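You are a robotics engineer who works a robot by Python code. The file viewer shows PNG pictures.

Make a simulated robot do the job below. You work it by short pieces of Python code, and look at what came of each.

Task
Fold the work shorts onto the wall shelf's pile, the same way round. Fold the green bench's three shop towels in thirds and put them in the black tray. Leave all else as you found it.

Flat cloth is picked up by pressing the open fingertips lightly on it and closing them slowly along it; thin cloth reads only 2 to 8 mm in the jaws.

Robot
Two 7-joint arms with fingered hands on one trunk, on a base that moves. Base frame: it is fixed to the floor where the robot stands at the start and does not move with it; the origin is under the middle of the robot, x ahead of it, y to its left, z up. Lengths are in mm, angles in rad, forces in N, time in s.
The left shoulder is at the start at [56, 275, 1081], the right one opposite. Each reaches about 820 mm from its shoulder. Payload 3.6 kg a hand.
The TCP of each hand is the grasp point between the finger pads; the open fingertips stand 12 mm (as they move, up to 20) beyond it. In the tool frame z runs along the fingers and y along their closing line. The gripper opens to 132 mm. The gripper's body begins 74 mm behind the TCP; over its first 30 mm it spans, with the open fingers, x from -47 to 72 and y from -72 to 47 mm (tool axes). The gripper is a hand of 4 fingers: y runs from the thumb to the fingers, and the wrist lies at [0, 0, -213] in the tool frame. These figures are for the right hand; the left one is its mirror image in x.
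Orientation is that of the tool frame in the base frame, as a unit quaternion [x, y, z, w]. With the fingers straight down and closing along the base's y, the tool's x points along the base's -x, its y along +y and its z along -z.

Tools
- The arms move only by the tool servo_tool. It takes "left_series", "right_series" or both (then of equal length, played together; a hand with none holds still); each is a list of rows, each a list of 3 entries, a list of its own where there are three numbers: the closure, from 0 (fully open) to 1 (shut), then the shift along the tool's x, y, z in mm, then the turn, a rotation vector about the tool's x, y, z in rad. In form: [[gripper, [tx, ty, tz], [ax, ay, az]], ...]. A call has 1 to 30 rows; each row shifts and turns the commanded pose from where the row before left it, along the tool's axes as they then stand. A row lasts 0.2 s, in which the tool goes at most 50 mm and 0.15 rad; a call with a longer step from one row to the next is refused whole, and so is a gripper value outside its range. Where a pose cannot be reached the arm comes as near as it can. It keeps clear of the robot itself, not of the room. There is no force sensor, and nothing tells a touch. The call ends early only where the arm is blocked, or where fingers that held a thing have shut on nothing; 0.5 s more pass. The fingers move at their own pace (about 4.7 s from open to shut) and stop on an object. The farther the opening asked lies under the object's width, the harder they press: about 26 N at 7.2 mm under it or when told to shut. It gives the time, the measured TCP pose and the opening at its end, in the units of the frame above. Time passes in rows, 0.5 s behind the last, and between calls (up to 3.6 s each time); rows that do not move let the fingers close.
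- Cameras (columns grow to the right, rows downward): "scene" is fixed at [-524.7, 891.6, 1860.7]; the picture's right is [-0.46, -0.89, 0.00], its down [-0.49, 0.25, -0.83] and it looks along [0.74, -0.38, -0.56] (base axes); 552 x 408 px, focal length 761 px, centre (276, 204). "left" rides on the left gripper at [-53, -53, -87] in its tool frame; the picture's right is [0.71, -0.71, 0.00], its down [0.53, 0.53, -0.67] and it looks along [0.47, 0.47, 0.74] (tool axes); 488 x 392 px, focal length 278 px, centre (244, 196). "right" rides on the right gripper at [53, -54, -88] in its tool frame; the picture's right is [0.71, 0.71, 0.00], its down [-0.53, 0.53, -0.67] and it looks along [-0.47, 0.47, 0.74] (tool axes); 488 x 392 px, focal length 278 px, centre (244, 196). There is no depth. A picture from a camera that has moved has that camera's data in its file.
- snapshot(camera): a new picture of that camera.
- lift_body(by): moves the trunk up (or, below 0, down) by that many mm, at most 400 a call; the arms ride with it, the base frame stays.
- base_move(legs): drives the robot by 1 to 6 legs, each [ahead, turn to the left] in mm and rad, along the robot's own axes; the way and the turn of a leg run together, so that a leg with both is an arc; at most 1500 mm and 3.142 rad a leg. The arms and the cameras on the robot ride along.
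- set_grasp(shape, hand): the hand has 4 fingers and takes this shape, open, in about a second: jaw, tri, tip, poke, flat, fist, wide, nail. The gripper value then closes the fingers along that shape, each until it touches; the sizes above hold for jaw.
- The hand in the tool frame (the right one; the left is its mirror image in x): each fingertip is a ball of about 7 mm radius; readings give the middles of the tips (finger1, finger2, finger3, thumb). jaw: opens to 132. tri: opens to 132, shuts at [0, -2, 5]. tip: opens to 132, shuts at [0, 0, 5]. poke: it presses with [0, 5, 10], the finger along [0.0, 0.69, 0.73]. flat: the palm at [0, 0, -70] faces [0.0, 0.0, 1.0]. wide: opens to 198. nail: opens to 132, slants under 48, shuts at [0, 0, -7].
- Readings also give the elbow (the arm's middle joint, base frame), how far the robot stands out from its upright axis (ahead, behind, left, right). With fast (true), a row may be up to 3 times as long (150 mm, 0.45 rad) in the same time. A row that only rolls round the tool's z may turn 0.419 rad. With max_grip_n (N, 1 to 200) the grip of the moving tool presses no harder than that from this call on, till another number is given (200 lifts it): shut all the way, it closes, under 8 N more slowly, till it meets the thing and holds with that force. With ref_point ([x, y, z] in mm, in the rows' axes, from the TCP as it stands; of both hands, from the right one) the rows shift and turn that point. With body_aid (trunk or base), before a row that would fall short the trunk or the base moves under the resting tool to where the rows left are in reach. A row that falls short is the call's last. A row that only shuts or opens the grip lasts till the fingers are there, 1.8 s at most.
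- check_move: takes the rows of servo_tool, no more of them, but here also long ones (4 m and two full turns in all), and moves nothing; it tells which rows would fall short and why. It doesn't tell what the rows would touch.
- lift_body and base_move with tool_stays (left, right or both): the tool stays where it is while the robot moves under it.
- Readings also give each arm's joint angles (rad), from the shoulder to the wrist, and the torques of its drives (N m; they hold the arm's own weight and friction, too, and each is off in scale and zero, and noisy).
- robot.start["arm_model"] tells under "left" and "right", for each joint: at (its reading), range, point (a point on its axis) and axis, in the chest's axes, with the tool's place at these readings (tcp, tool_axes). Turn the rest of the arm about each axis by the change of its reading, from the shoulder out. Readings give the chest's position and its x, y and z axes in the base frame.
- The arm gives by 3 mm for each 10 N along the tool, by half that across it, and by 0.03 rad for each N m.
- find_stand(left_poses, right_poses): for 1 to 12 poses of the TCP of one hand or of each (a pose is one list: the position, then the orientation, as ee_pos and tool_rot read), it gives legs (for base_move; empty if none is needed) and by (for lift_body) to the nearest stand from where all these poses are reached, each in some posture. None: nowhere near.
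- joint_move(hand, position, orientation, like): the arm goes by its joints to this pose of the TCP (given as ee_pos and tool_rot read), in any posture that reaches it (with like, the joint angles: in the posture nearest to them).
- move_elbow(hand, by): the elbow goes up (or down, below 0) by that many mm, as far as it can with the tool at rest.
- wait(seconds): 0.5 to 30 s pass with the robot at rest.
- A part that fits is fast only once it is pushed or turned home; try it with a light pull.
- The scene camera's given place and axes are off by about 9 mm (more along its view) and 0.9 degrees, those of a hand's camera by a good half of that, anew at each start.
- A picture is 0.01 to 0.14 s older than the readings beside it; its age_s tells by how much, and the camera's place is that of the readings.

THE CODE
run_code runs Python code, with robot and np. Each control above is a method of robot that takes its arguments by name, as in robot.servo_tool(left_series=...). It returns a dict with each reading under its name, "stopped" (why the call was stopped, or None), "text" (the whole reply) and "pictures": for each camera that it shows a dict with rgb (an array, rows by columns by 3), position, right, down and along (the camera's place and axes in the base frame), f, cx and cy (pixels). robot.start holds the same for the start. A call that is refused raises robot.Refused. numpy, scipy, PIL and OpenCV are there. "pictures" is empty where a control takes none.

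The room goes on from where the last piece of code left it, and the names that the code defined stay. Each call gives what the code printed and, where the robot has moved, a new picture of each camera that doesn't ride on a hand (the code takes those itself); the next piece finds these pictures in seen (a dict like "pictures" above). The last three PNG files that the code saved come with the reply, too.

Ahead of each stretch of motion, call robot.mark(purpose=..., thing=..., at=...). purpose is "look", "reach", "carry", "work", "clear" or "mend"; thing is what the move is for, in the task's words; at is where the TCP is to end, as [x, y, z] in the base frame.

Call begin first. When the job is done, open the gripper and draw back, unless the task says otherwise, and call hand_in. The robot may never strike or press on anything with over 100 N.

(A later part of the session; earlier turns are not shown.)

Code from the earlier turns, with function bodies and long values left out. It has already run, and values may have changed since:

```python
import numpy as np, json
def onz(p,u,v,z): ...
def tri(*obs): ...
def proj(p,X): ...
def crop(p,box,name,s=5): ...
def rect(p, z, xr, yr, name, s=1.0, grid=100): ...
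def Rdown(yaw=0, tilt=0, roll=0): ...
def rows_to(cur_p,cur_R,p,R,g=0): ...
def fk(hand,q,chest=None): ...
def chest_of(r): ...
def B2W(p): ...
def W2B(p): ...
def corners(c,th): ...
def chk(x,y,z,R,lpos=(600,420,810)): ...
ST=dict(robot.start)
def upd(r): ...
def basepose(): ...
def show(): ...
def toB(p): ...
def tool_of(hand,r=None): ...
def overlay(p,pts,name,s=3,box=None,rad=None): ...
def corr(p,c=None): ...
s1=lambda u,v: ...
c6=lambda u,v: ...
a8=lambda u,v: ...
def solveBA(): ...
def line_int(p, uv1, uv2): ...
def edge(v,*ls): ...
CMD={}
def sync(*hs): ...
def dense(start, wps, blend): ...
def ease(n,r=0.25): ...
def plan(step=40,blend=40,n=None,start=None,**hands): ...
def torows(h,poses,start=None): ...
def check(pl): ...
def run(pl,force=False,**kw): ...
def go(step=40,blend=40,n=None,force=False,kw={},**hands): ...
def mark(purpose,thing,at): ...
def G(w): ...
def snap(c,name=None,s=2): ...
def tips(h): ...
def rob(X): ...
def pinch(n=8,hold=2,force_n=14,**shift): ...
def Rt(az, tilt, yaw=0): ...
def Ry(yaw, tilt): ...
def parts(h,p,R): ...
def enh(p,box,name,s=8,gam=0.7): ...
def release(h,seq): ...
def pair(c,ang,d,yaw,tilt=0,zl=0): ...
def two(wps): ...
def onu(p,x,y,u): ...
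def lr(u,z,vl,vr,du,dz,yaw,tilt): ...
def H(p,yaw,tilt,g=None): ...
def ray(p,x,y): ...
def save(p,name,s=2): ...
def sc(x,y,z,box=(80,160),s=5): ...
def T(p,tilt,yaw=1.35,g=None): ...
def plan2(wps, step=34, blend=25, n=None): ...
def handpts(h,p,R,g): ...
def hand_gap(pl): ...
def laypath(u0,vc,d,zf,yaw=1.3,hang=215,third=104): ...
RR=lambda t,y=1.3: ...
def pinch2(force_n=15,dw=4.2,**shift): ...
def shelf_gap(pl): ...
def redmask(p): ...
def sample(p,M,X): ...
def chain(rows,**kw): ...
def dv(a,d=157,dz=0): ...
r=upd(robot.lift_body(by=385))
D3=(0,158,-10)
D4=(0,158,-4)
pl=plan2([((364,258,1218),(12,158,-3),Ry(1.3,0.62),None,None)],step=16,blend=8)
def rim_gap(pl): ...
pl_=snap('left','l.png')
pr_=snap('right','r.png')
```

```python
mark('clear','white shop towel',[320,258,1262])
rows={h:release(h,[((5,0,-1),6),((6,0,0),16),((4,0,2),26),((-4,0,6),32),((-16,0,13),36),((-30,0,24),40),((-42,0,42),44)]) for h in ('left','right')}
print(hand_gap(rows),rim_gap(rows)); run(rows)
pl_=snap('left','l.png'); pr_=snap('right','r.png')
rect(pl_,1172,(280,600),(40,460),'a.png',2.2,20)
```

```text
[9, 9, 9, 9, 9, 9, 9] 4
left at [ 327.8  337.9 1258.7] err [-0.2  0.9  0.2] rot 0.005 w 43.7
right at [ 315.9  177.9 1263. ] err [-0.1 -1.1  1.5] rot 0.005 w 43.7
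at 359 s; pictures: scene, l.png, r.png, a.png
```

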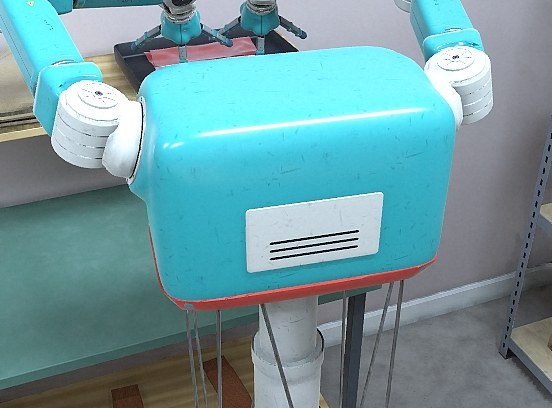

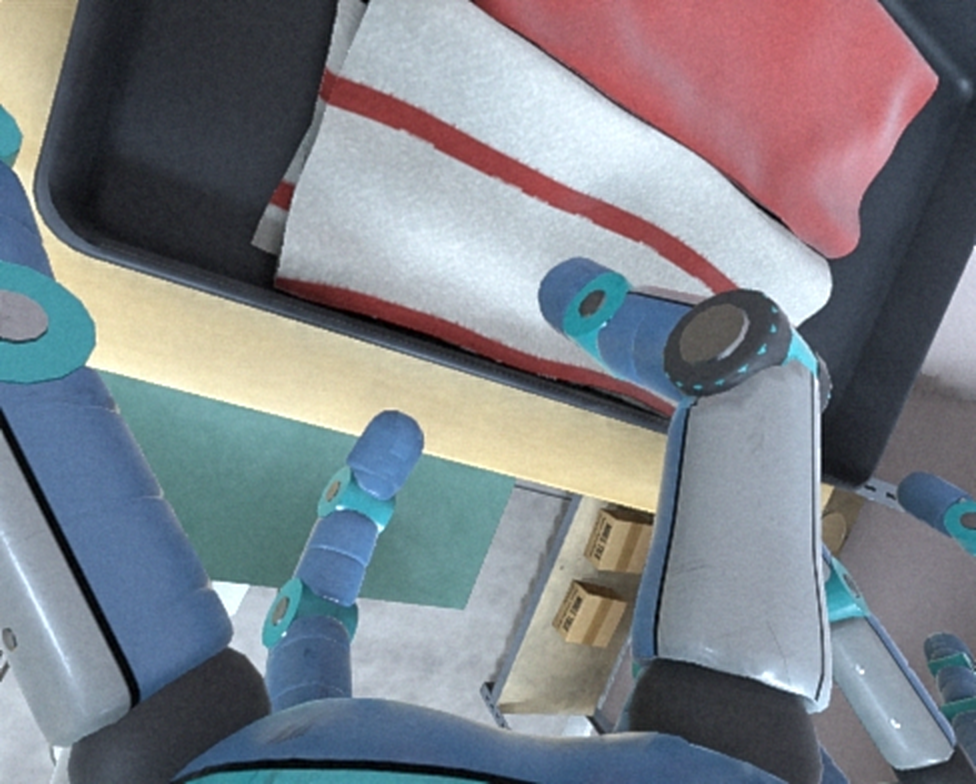

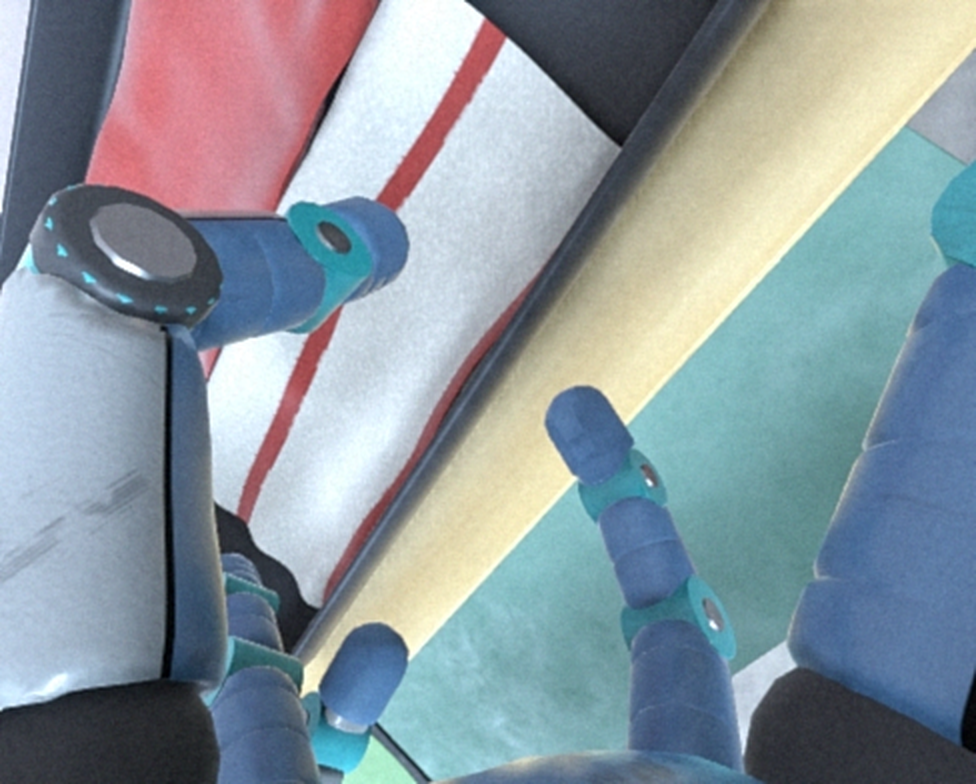

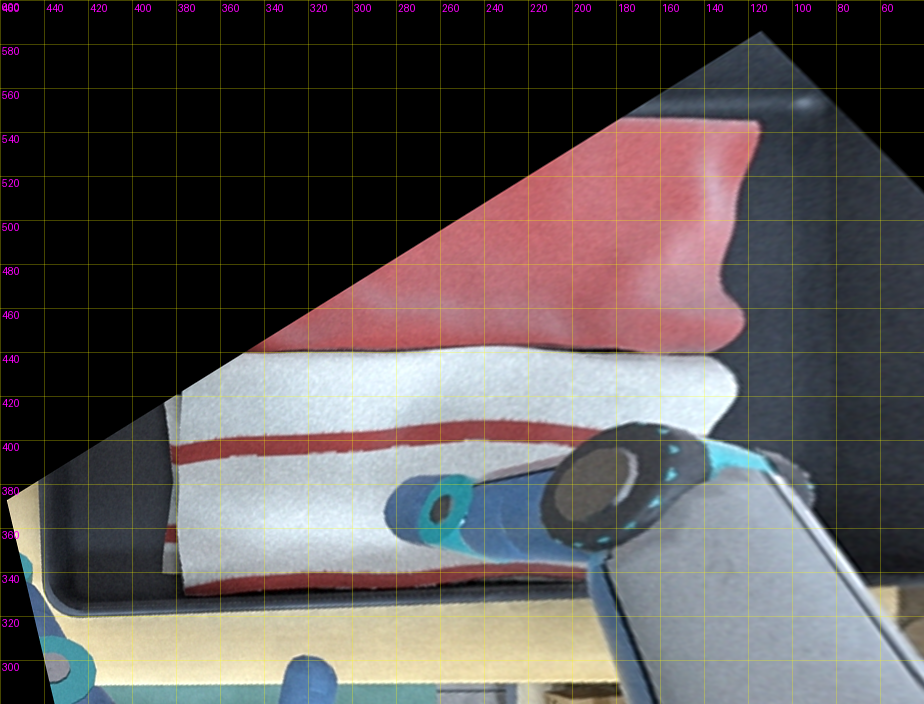

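```python
mark('reach','yellow shop towel',[155,190,875])
pl=plan(step=44,blend=30,left=[([250,335,1280],Ry(0.9,0.35),G(50)),([155,320,1268],Ry(0,0),G(52))],right=[([250,140,1280],Ry(0.9,0.35),G(50)),([155,80,1268],Ry(0,0),G(52))])
print(len(pl['left']),hand_gap(pl),rim_gap(pl)); run(pl)
r=upd(robot.lift_body(by=-385)); print(r['stopped']); sync(); show()
pl_=snap('left'); pr_=snap('right'); ps=snap('scene'); crop(ps,(180,130,340,230),'c2.png',6)
rect(ps,799,(370,620),(0,300),'a.png',3.2,20)
crop(ps,(100,10,320,120),'c.png',5)
```

```text
13 [15, 29, 47, 53, 63, 75, 89, 104, 96, 91, 90, 92, 94] 39
left at [ 154.4  319.1 1269.5] err [-0.6 -0.9  1.5] rot 0.005 w 50.4
right at [ 155.4   78.8 1269.8] err [ 0.4 -1.2  1.8] rot 0.004 w 51.0
None
t 367.6 base [-2.35698e+02  3.29714e+02 -1.34000e-01] chest [-201.  324.  961.] travel [-238.0, 438.0]
left [154.2 319.6 884.6] w 50.4 q [1.836, 0.66, -1.103, 1.866, -1.309, 1.717, 0.206] sh [-122.  590.  981.] elb [ 183.  604. 1049.] wr [ 154.  320. 1100.]
right [155.6  79.  885.3] w 51.0 q [1.496, 0.979, -0.778, 1.991, 1.761, -1.944, -0.34] sh [-198.   43.  974.] elb [  39. -162.  990.] wr [ 155.   79. 1101.]
at 368 s; pictures: scene, c2.png, a.png, c.png
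```

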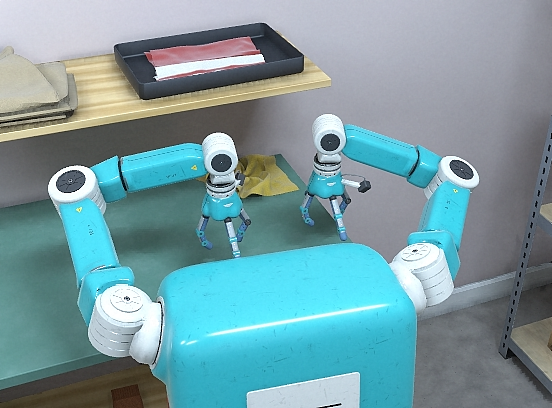

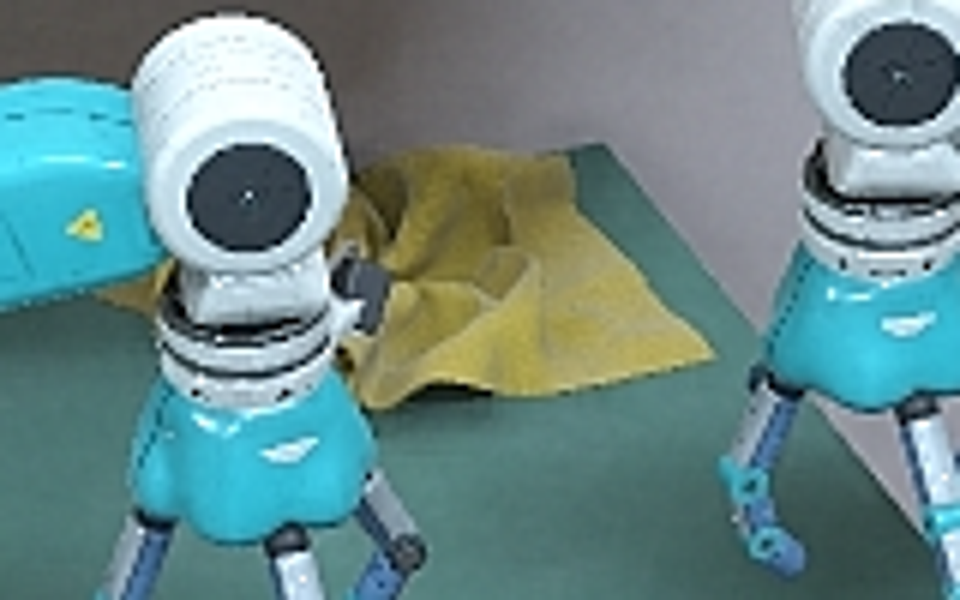

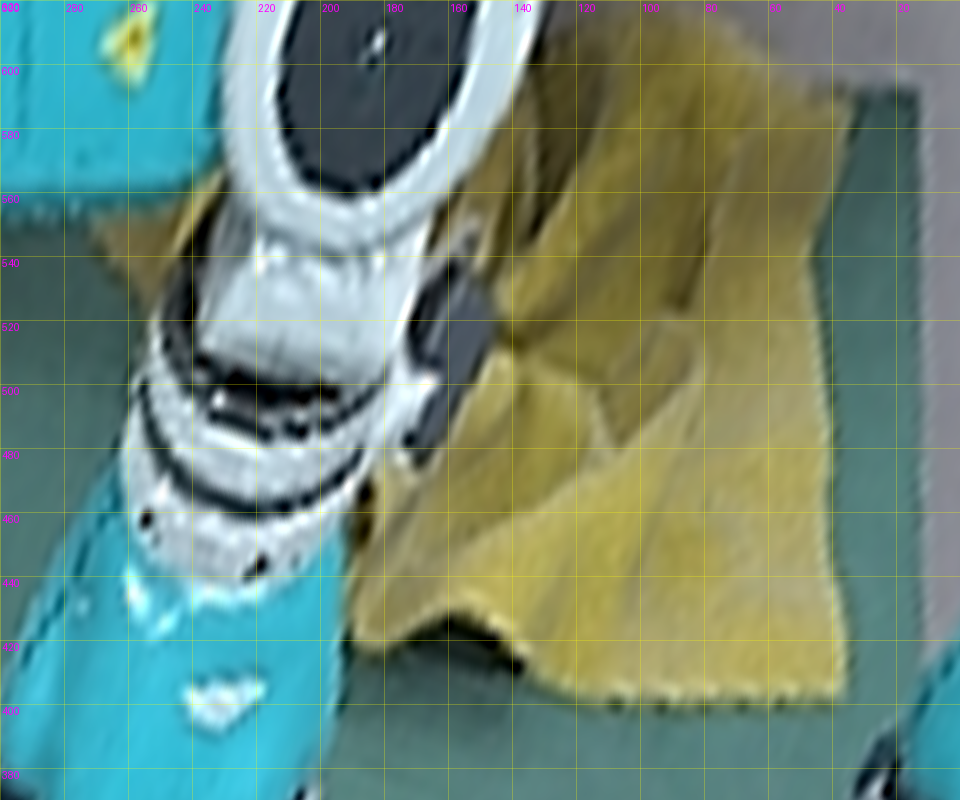

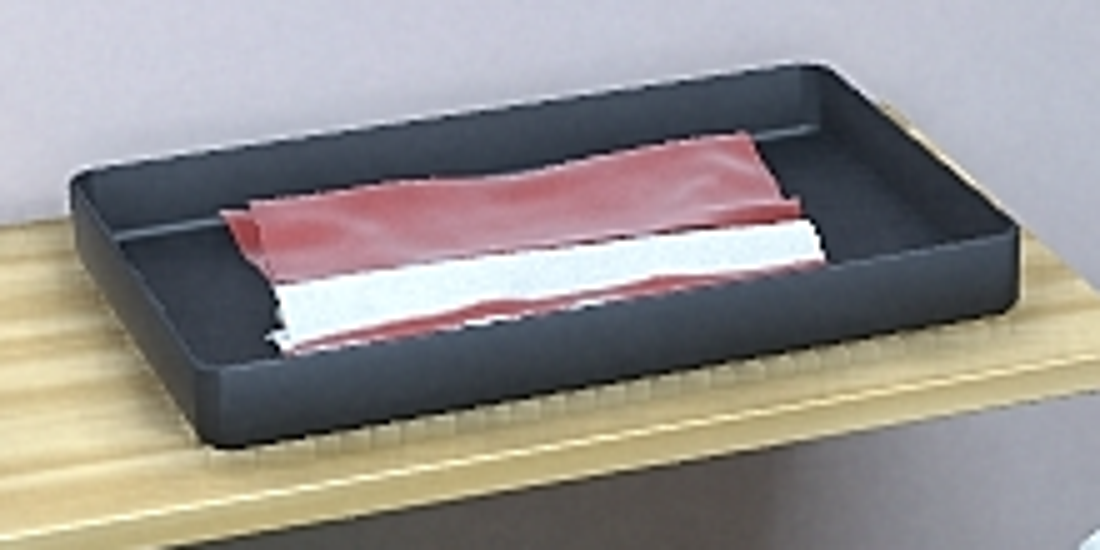

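```python
for tl in (0.05,0.1,0.13,0.18):
    R=Rt(0,tl,0)
    pl=plan(step=40,blend=20,right=[([230,80,862],Rt(0,0.3,0),G(52)),([410,81,858],Rt(0,0.3,0),G(52)),([417,81,809],R,G(52))]); print(tl,check(pl)[:420],shelf_gap(pl))
```

```text
0.05 every row is in reach 30
0.1 every row is in reach 29
0.13 every row is in reach 29
0.18 every row is in reach 30
at 368 s; pictures: scene
```

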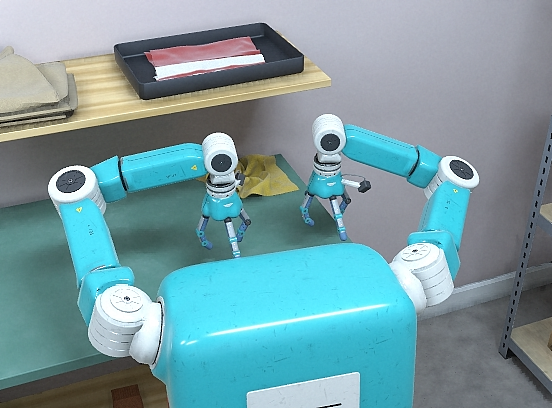

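```python
mark('reach','yellow shop towel',[417,81,810])
Rr=Rt(0,0.1,0)
pl=plan(step=40,blend=20,right=[([230,80,860],Rt(0,0.25,0),G(52)),([408,81,852],Rt(0,0.2,0),G(52))]); print(len(pl['right']),shelf_gap(pl)); run(pl)
pr_=snap('right','r.png'); rect(pr_,798,(370,620),(0,300),'a.png',3.2,20); show()
```

```text
8 30
right at [406.8  80.9 851. ] err [-1.2 -0.1 -1. ] rot 0.006 w 51.0
t 369.6 base [-2.35797e+02  3.29704e+02 -1.34000e-01] chest [-201.  324.  960.] travel [-238.0, 438.0]
left [153.9 319.6 884.3] w 50.4 q [1.836, 0.66, -1.105, 1.866, -1.307, 1.717, 0.206] sh [-122.  591.  980.] elb [ 183.  604. 1049.] wr [ 154.  320. 1099.]
right [406.8  80.9 851. ] w 51.0 q [1.716, 0.562, -1.059, 0.869, 1.374, -1.611, -1.065] sh [-197.   45.  978.] elb [ 105.  -34. 1005.] wr [ 364.   82. 1062.]
at 370 s; pictures: scene, r.png, a.png
```

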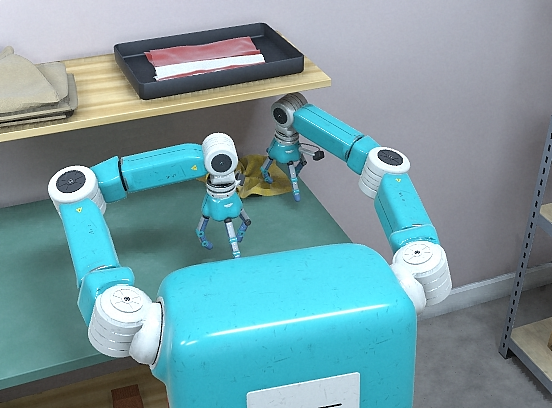

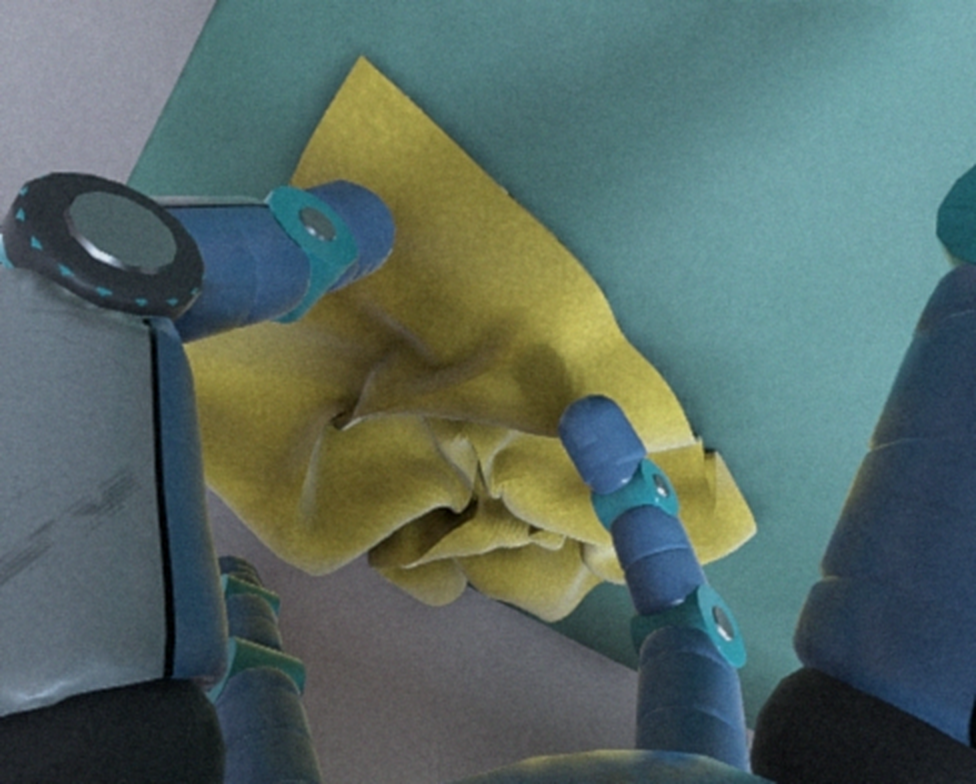

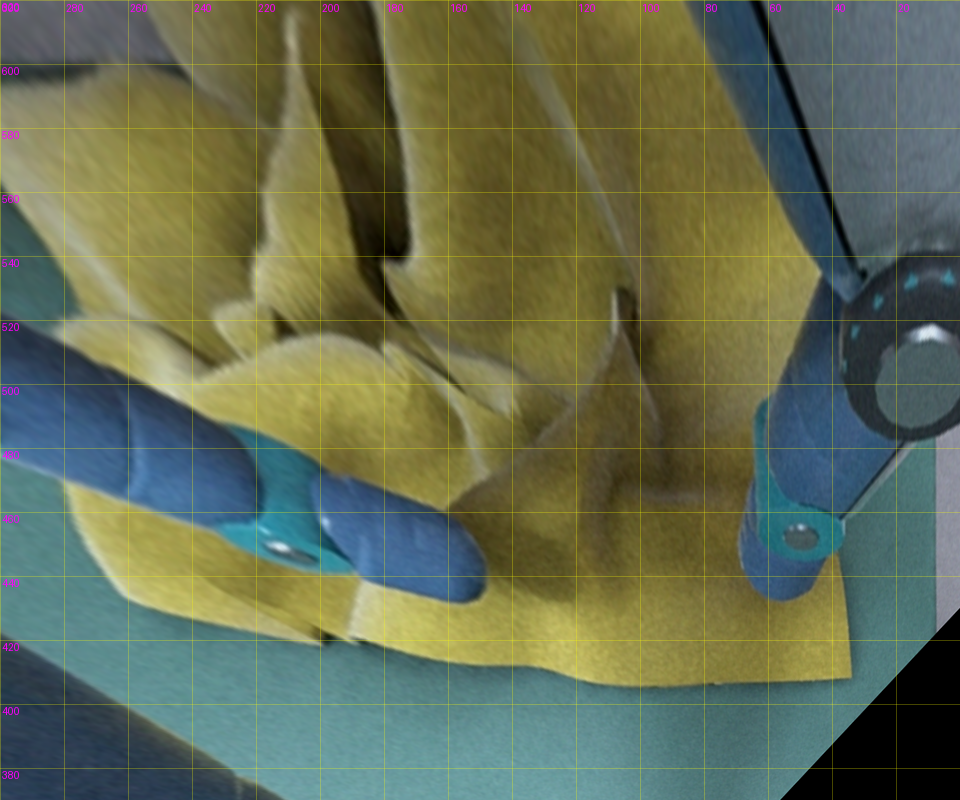

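```python
go(step=18,right=[([421,78,809],Rr,G(52))])
print(tips('right').round(1)); pr_=snap('right','r.png')
```

```text
right at [420.2  78.4 812.9] err [-0.8  0.4  3.9] rot 0.004 w 51.8
[[324.4  78.3 811.5]
 [419.9 110.3 808.4]
 [513.5  78.6 830.6]
 [420.9  46.1 808.5]]
at 371 s; pictures: scene, r.png
```

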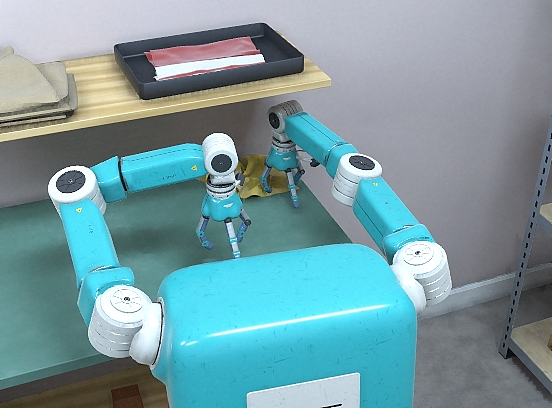

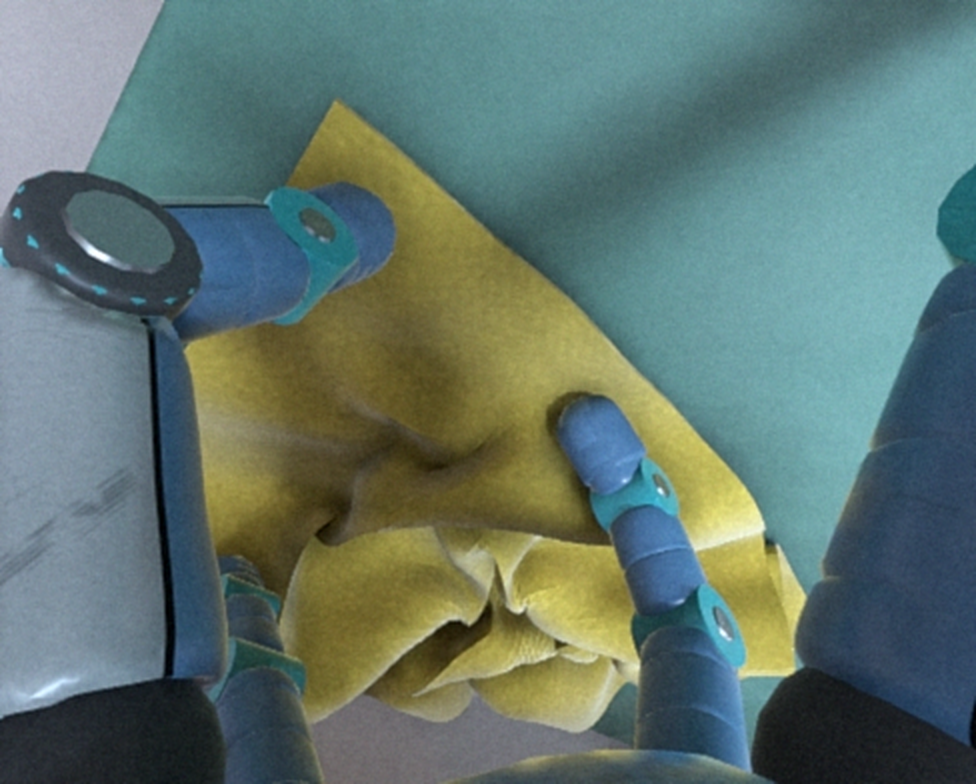

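```python
pinch2(right=[0,0,1.5])
pr_=snap('right','r0.png')
if ST['right_width']>5:
    mark('work','yellow shop towel',[135,95,858])
    pl=plan(step=30,blend=20,right=[([405,78,845],Rt(0,0.1,0),1.0),([135,95,858],Rt(0,0,-0.2),1.0)],left=[([200,345,872],Ry(-0.2,0),G(52))])
    print(len(pl['left']),shelf_gap(pl),min(hand_gap(pl))); run(pl)
    pl_=snap('left'); pr_=snap('right'); ps=snap('scene'); crop(ps,(170,130,370,270),'c2.png',5)
    rect(ps,799,(100,560),(0,440),'a.png',2.2,20)
```

```text
STOPPED stopped in row 2 (right hand): the held thing left the tool; the commanded pose is now the measured one
clock: 372.2
left_ee_pos: [695.9, 385.8, 884.4]
left_tool_rot: [0.049, 0.999, -0.001, -0.002]
left_width: 50.4
left_shape: tip
left_fingertips: [[-96.4, 0.0, -9.7], [0.6, 31.6, 4.8], [94.6, -0.5, -7.7], [-0.2, -32.9, 4.5]]
left_joint angles: [1.836, 0.66, -1.105, 1.866, -1.309, 1.717, 0.204]
left_joint torques: [17.67, 4.53, 4.23, -1.66, 0.01, 0.01, -0.07]
left_elbow: [753.0, 664.9, 1048.9]
right_ee_pos: [937.1, 119.5, 813.6]
right_tool_rot: [0.05, 0.997, -0.002, 0.05]
right_width: 45.9
right_shape: tip
right_fingertips: [[95.8, -0.3, -10.0], [-0.1, 28.5, 4.9], [-96.2, 1.0, -8.7], [0.0, -29.5,
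resume
right at [419.5  77.3 810.8] err [-1.5 -0.7  0.3] rot 0.006 w 11.5
13 30 115
right at [134.5  93.6 855.4] err [-0.5 -1.4 -2.6] rot 0.006 w 7.0
left at [200.2 344.6 871.8] err [ 0.2 -0.4 -0.2] rot 0.004 w 50.4
at 380 s; pictures: scene, r0.png, c2.png, a.png
```

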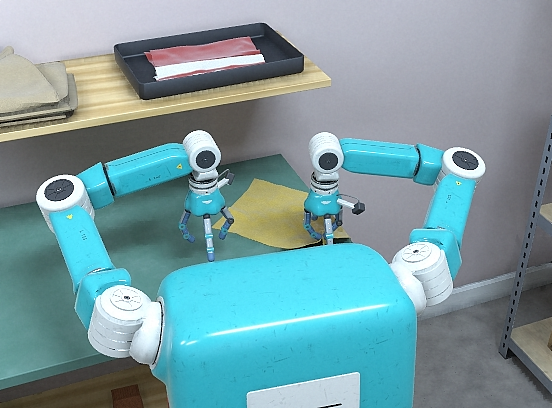

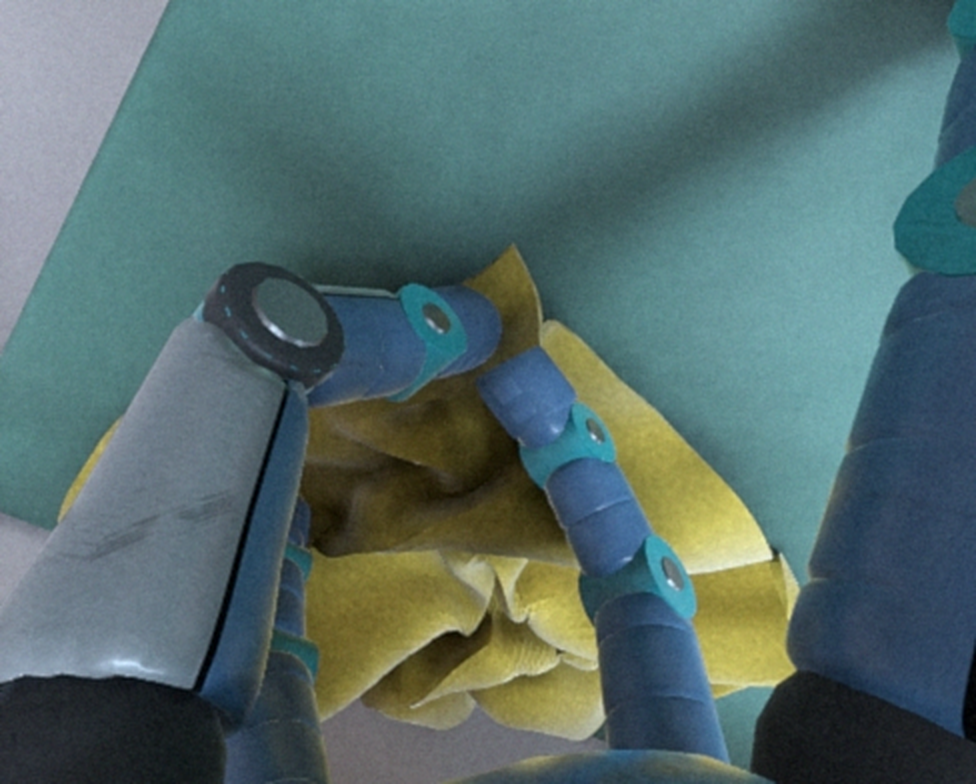

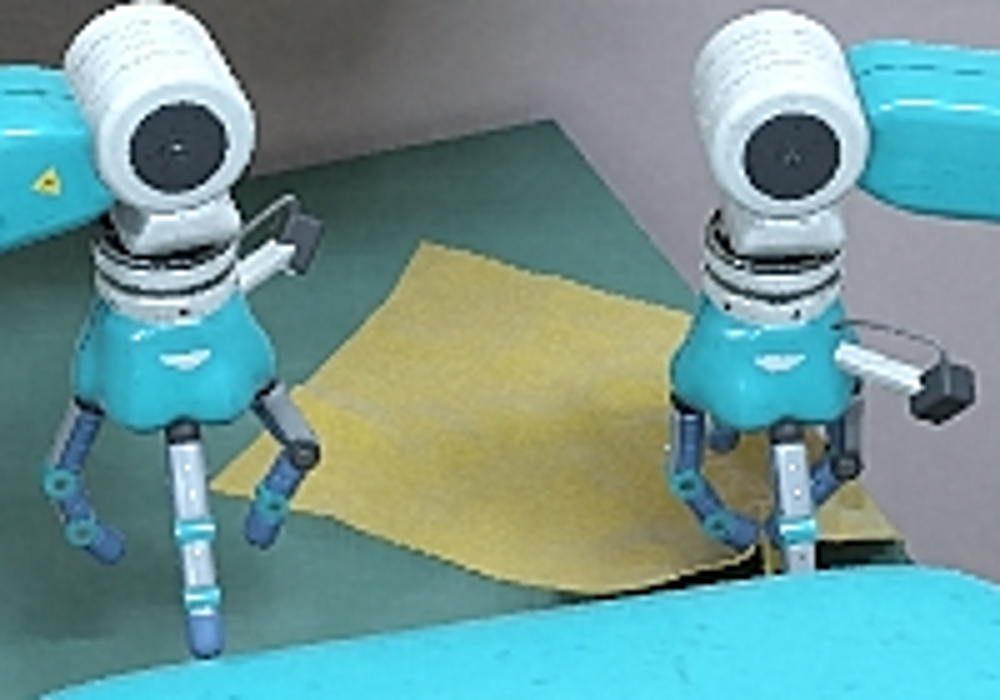

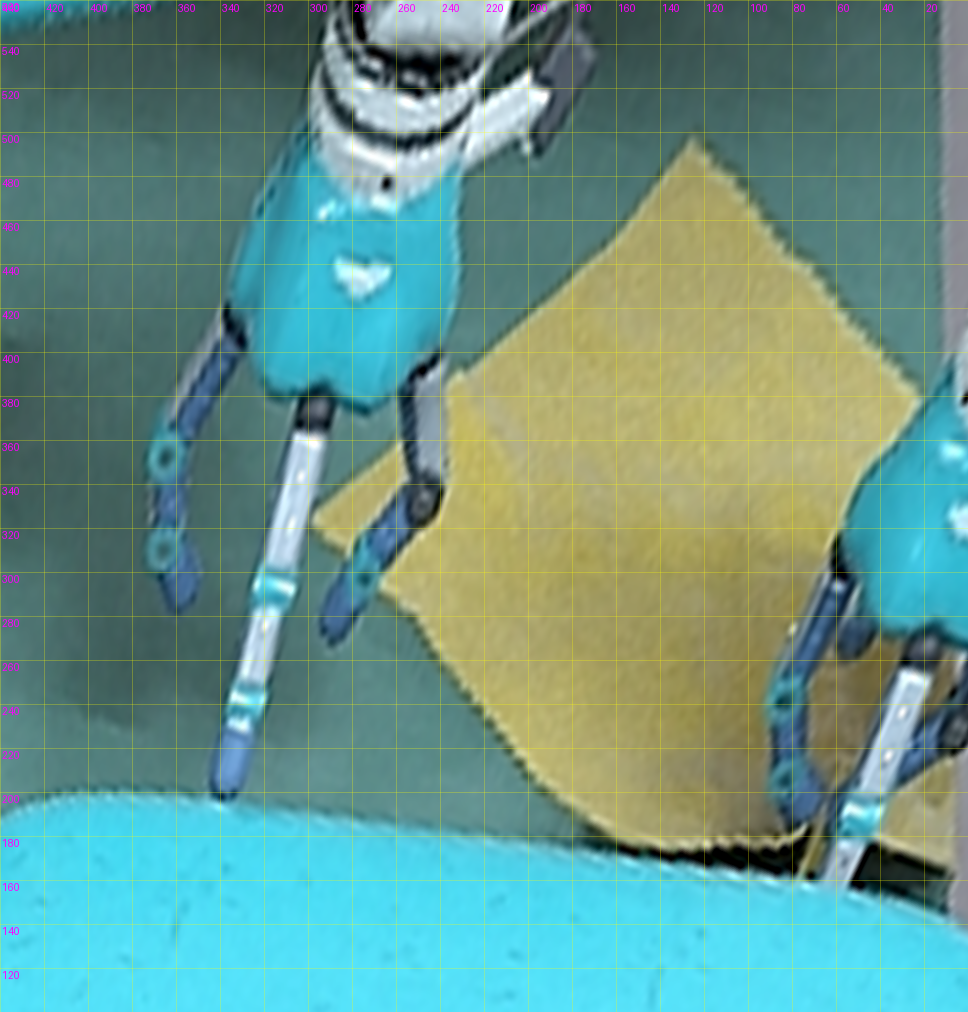

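```python
mark('work','yellow shop towel',[112,315,835])
pl=plan(step=26,blend=20,right=[([125,200,852],Ry(-0.5,0),1.0),([112,315,836],Ry(-0.8,0),1.0)],left=[([225,480,868],Ry(0.6,0),G(56))])
print(len(pl['left']),shelf_gap(pl),min(hand_gap(pl))); run(pl)
pl_=snap('left'); pr_=snap('right','r.png'); ps=snap('scene')
rect(ps,799,(40,520),(0,440),'a.png',2.1,20); rect(pl_,799,(40,520),(0,440),'b.png',2.1,20)
```

```text
12 36 67
right at [111.5 313.6 832.3] err [-0.5 -1.4 -3.7] rot 0.008 w 7.3
left at [224.5 479.8 868.2] err [-0.5 -0.2  0.2] rot 0.005 w 54.6
at 383 s; pictures: scene, r.png, a.png, b.png
```

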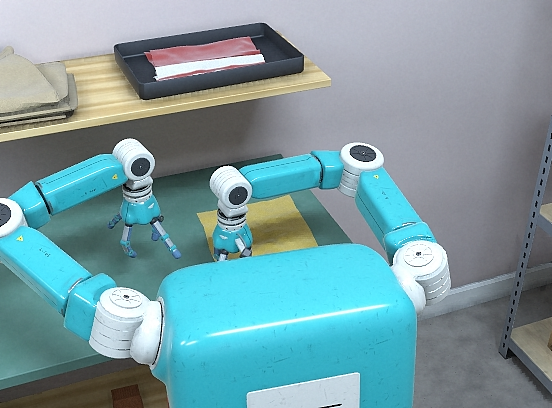

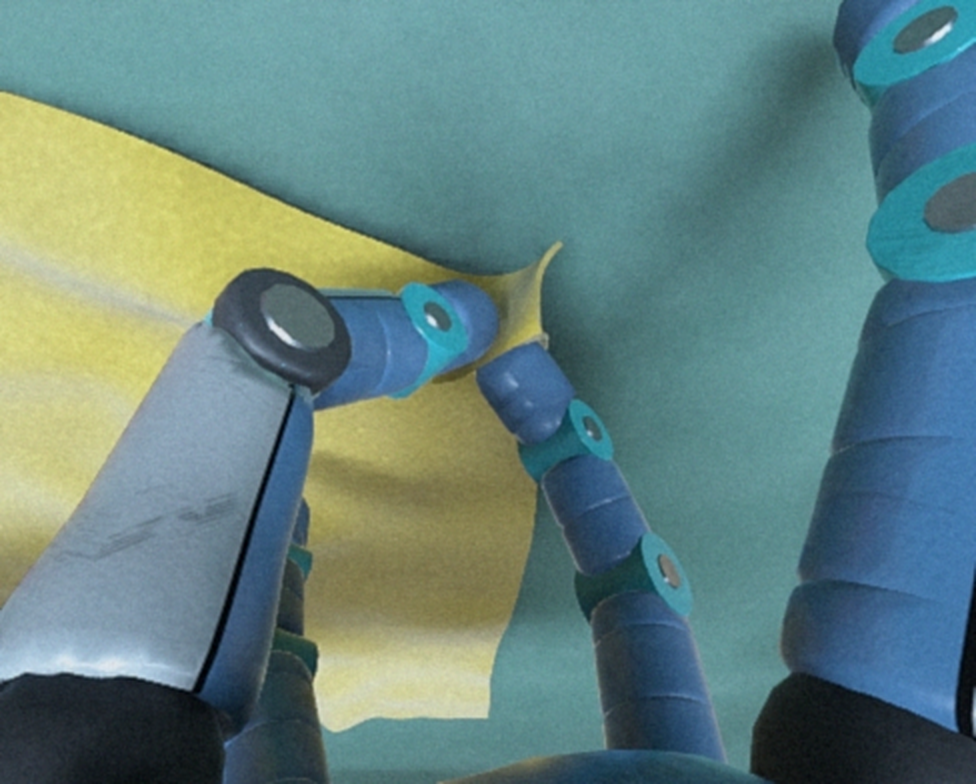

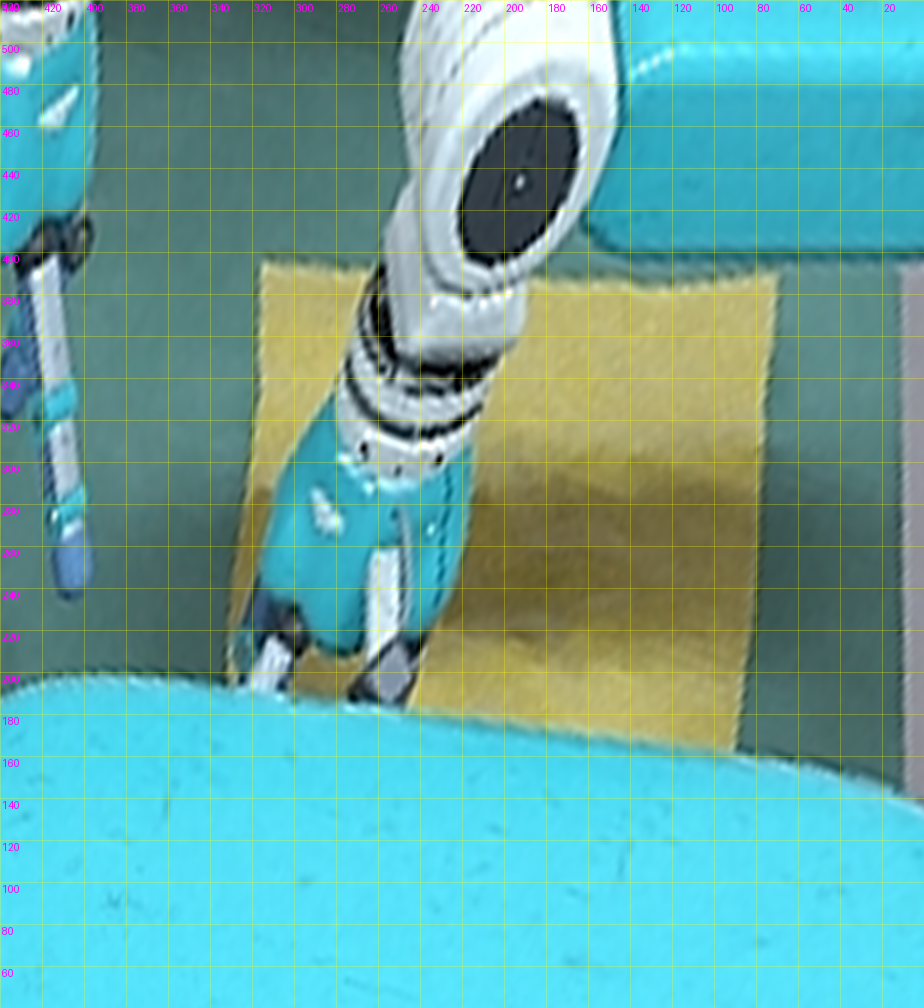

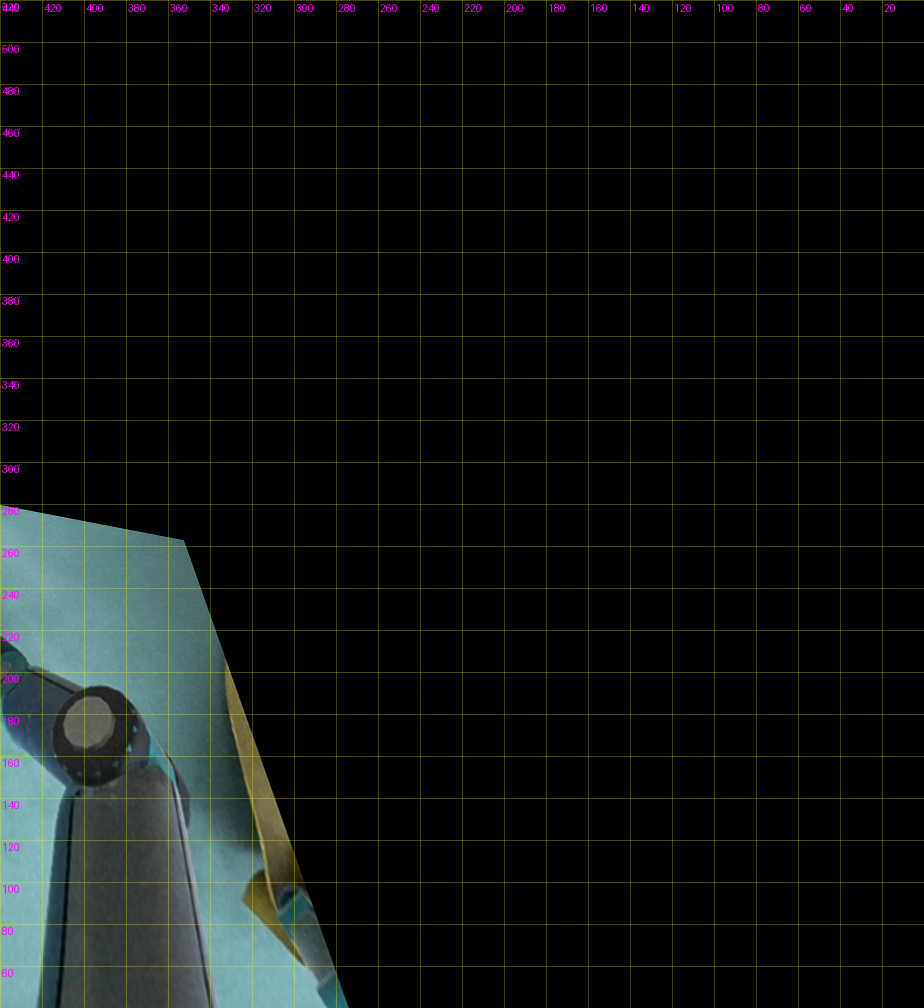

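```python
rows={'right':release('right',[((0,0,-6),6),((0,0,-8),16),((0,0,-4),27),((0,0,8),36)]),'left':[(CMD['left'][0],CMD['left'][1],G(56))]*4}
R3=Ry(1.27,0)
pl=chain(rows,step=42,blend=20,left=[([222,470,868],Ry(0.7,0),G(56)),([182,290,862],R3,G(56))],right=[([120,280,868],Ry(-0.5,0),G(46)),([168,132,866],R3,G(56))])
print(len(pl['left']),check(pl),shelf_gap(pl),hand_gap(pl))
```

```text
23 every row is in reach 36 [65, 63, 58, 54, 54, 55, 56, 56, 51, 44, 39, 35, 33, 33, 35, 36, 37, 39, 35, 27, 21, 18, 15]
at 383 s; pictures: scene
```

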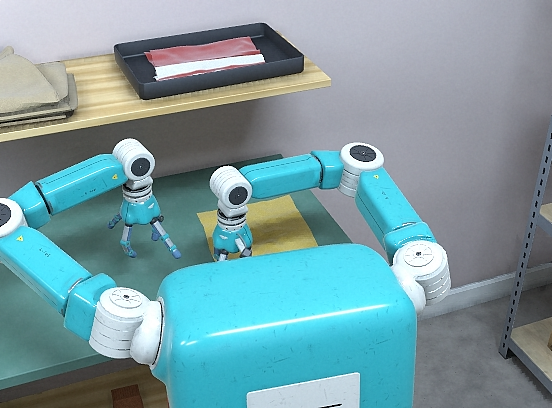

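```python
mark('reach','yellow shop towel',[175,211,864])
run(pl)
pl_=snap('left'); pr_=snap('right'); ps=snap('scene')
rect(pl_,799,(20,420),(40,380),'a.png',2.6,20); rect(pr_,799,(20,420),(40,380),'b.png',2.6,20); rect(ps,799,(20,420),(40,380),'c.png',2.6,20)
```

```text
right at [167.9 131.  862.1] err [-0.1 -1.  -3.9] rot 0.004 w 54.3
left at [181.4 289.7 861.6] err [-0.6 -0.3 -0.4] rot 0.002 w 54.6
at 388 s; pictures: scene, a.png, b.png, c.png
```

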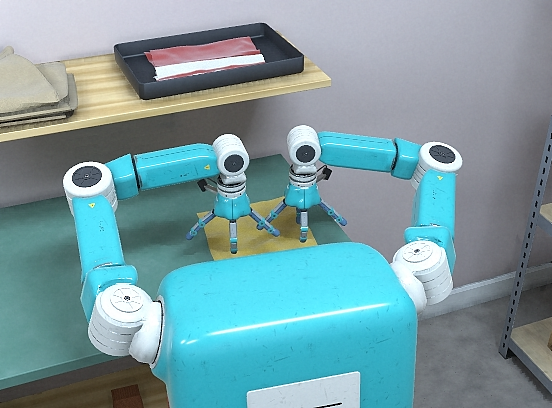

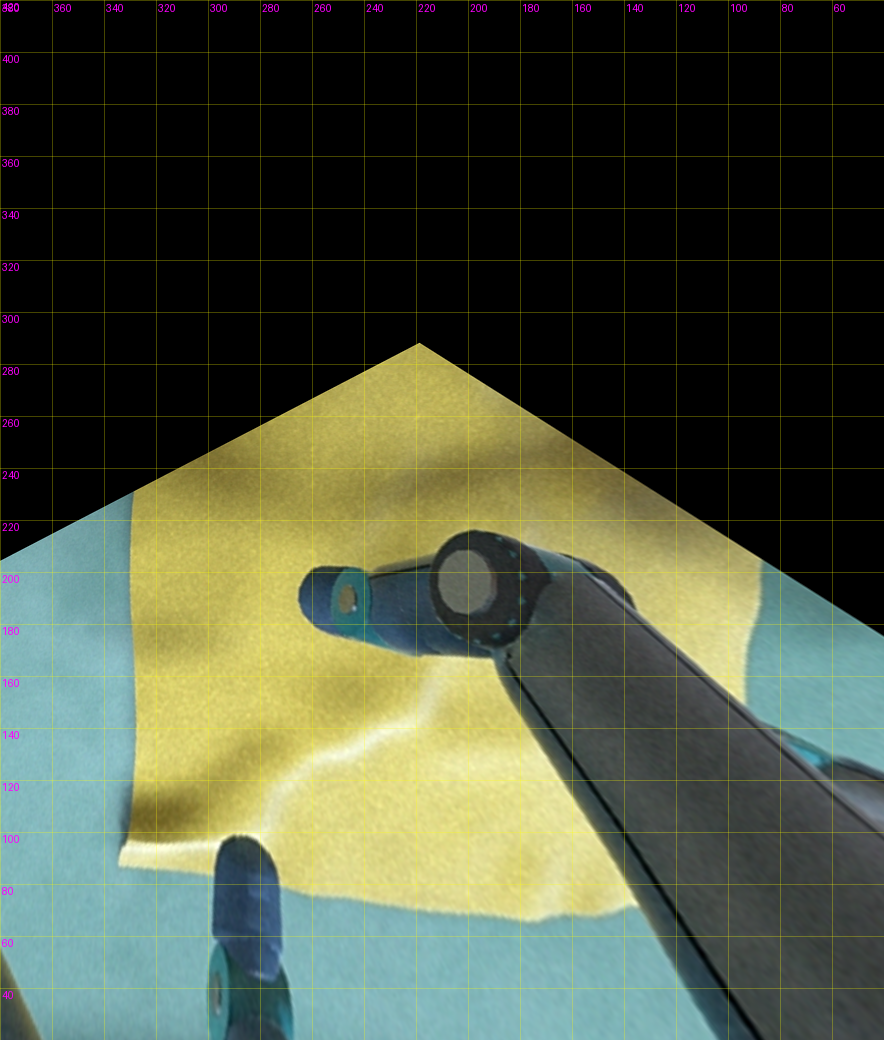

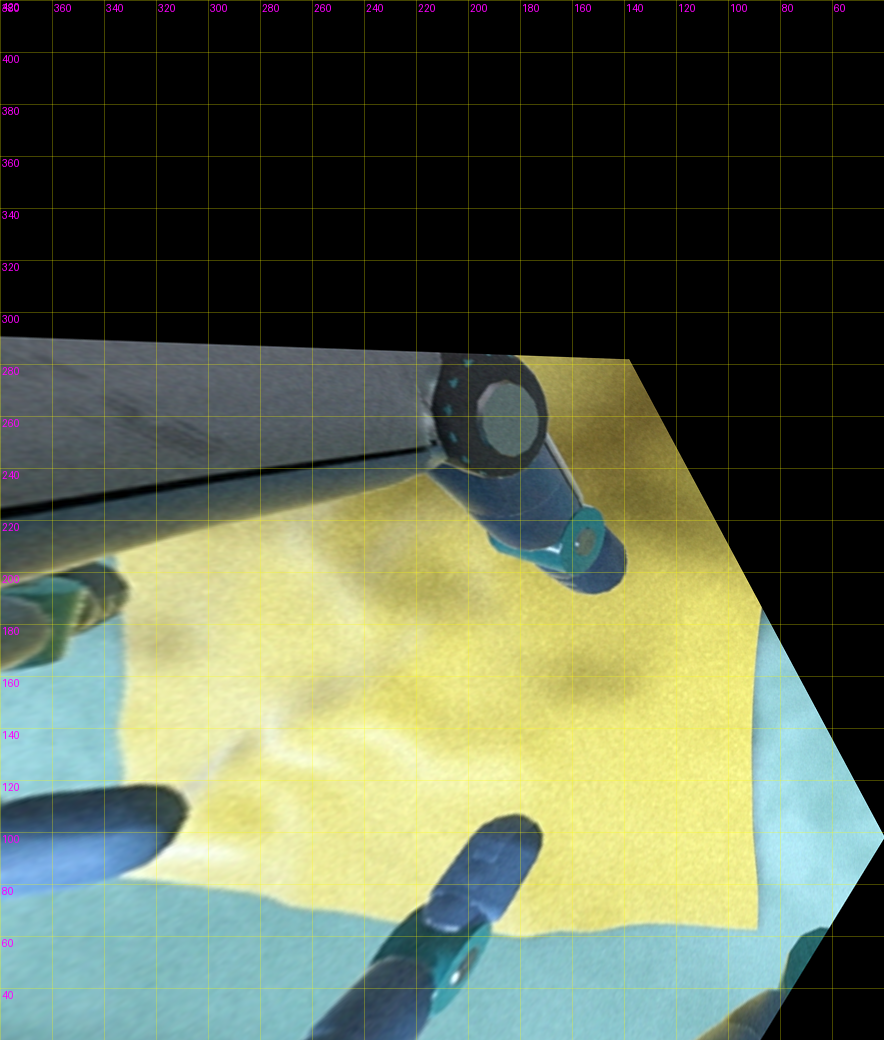

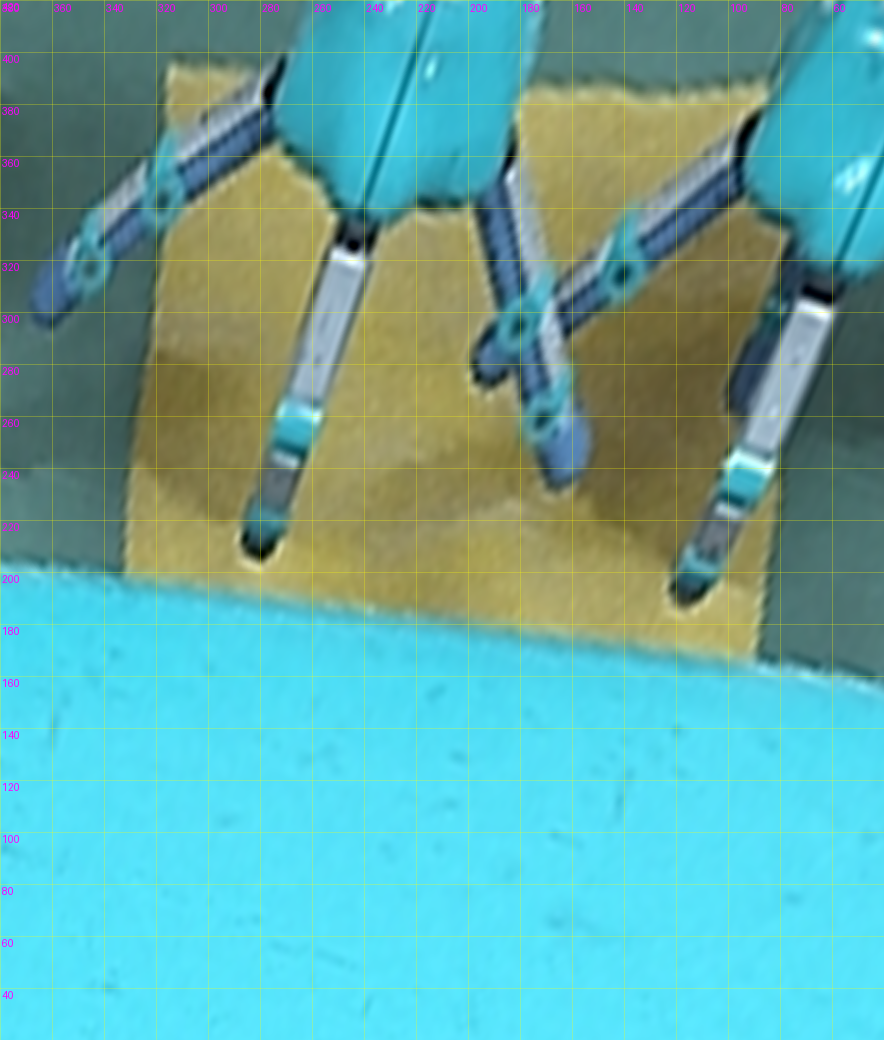

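```python
go(step=22,left=[([180.5,289,806.8],R3,G(56))],right=[([173,132,813],R3,G(56))])
pinch2(left=[0,0,1.0],right=[0,0,1.0])
pl_=snap('left','l.png'); pr_=snap('right','r.png')
```

```text
left at [178.3 288.7 809.4] err [-2.2 -0.3  2.6] rot 0.002 w 55.4
right at [172.8 131.2 813.7] err [-0.2 -0.8  0.7] rot 0.006 w 56.0
left at [179.1 289.1 807.8] err [-1.4  0.1 -0. ] rot 0.002 w 13.4
right at [173.4 131.3 811.8] err [ 0.4 -0.7 -2.2] rot 0.002 w 11.5
at 396 s; pictures: scene, l.png, r.png
```

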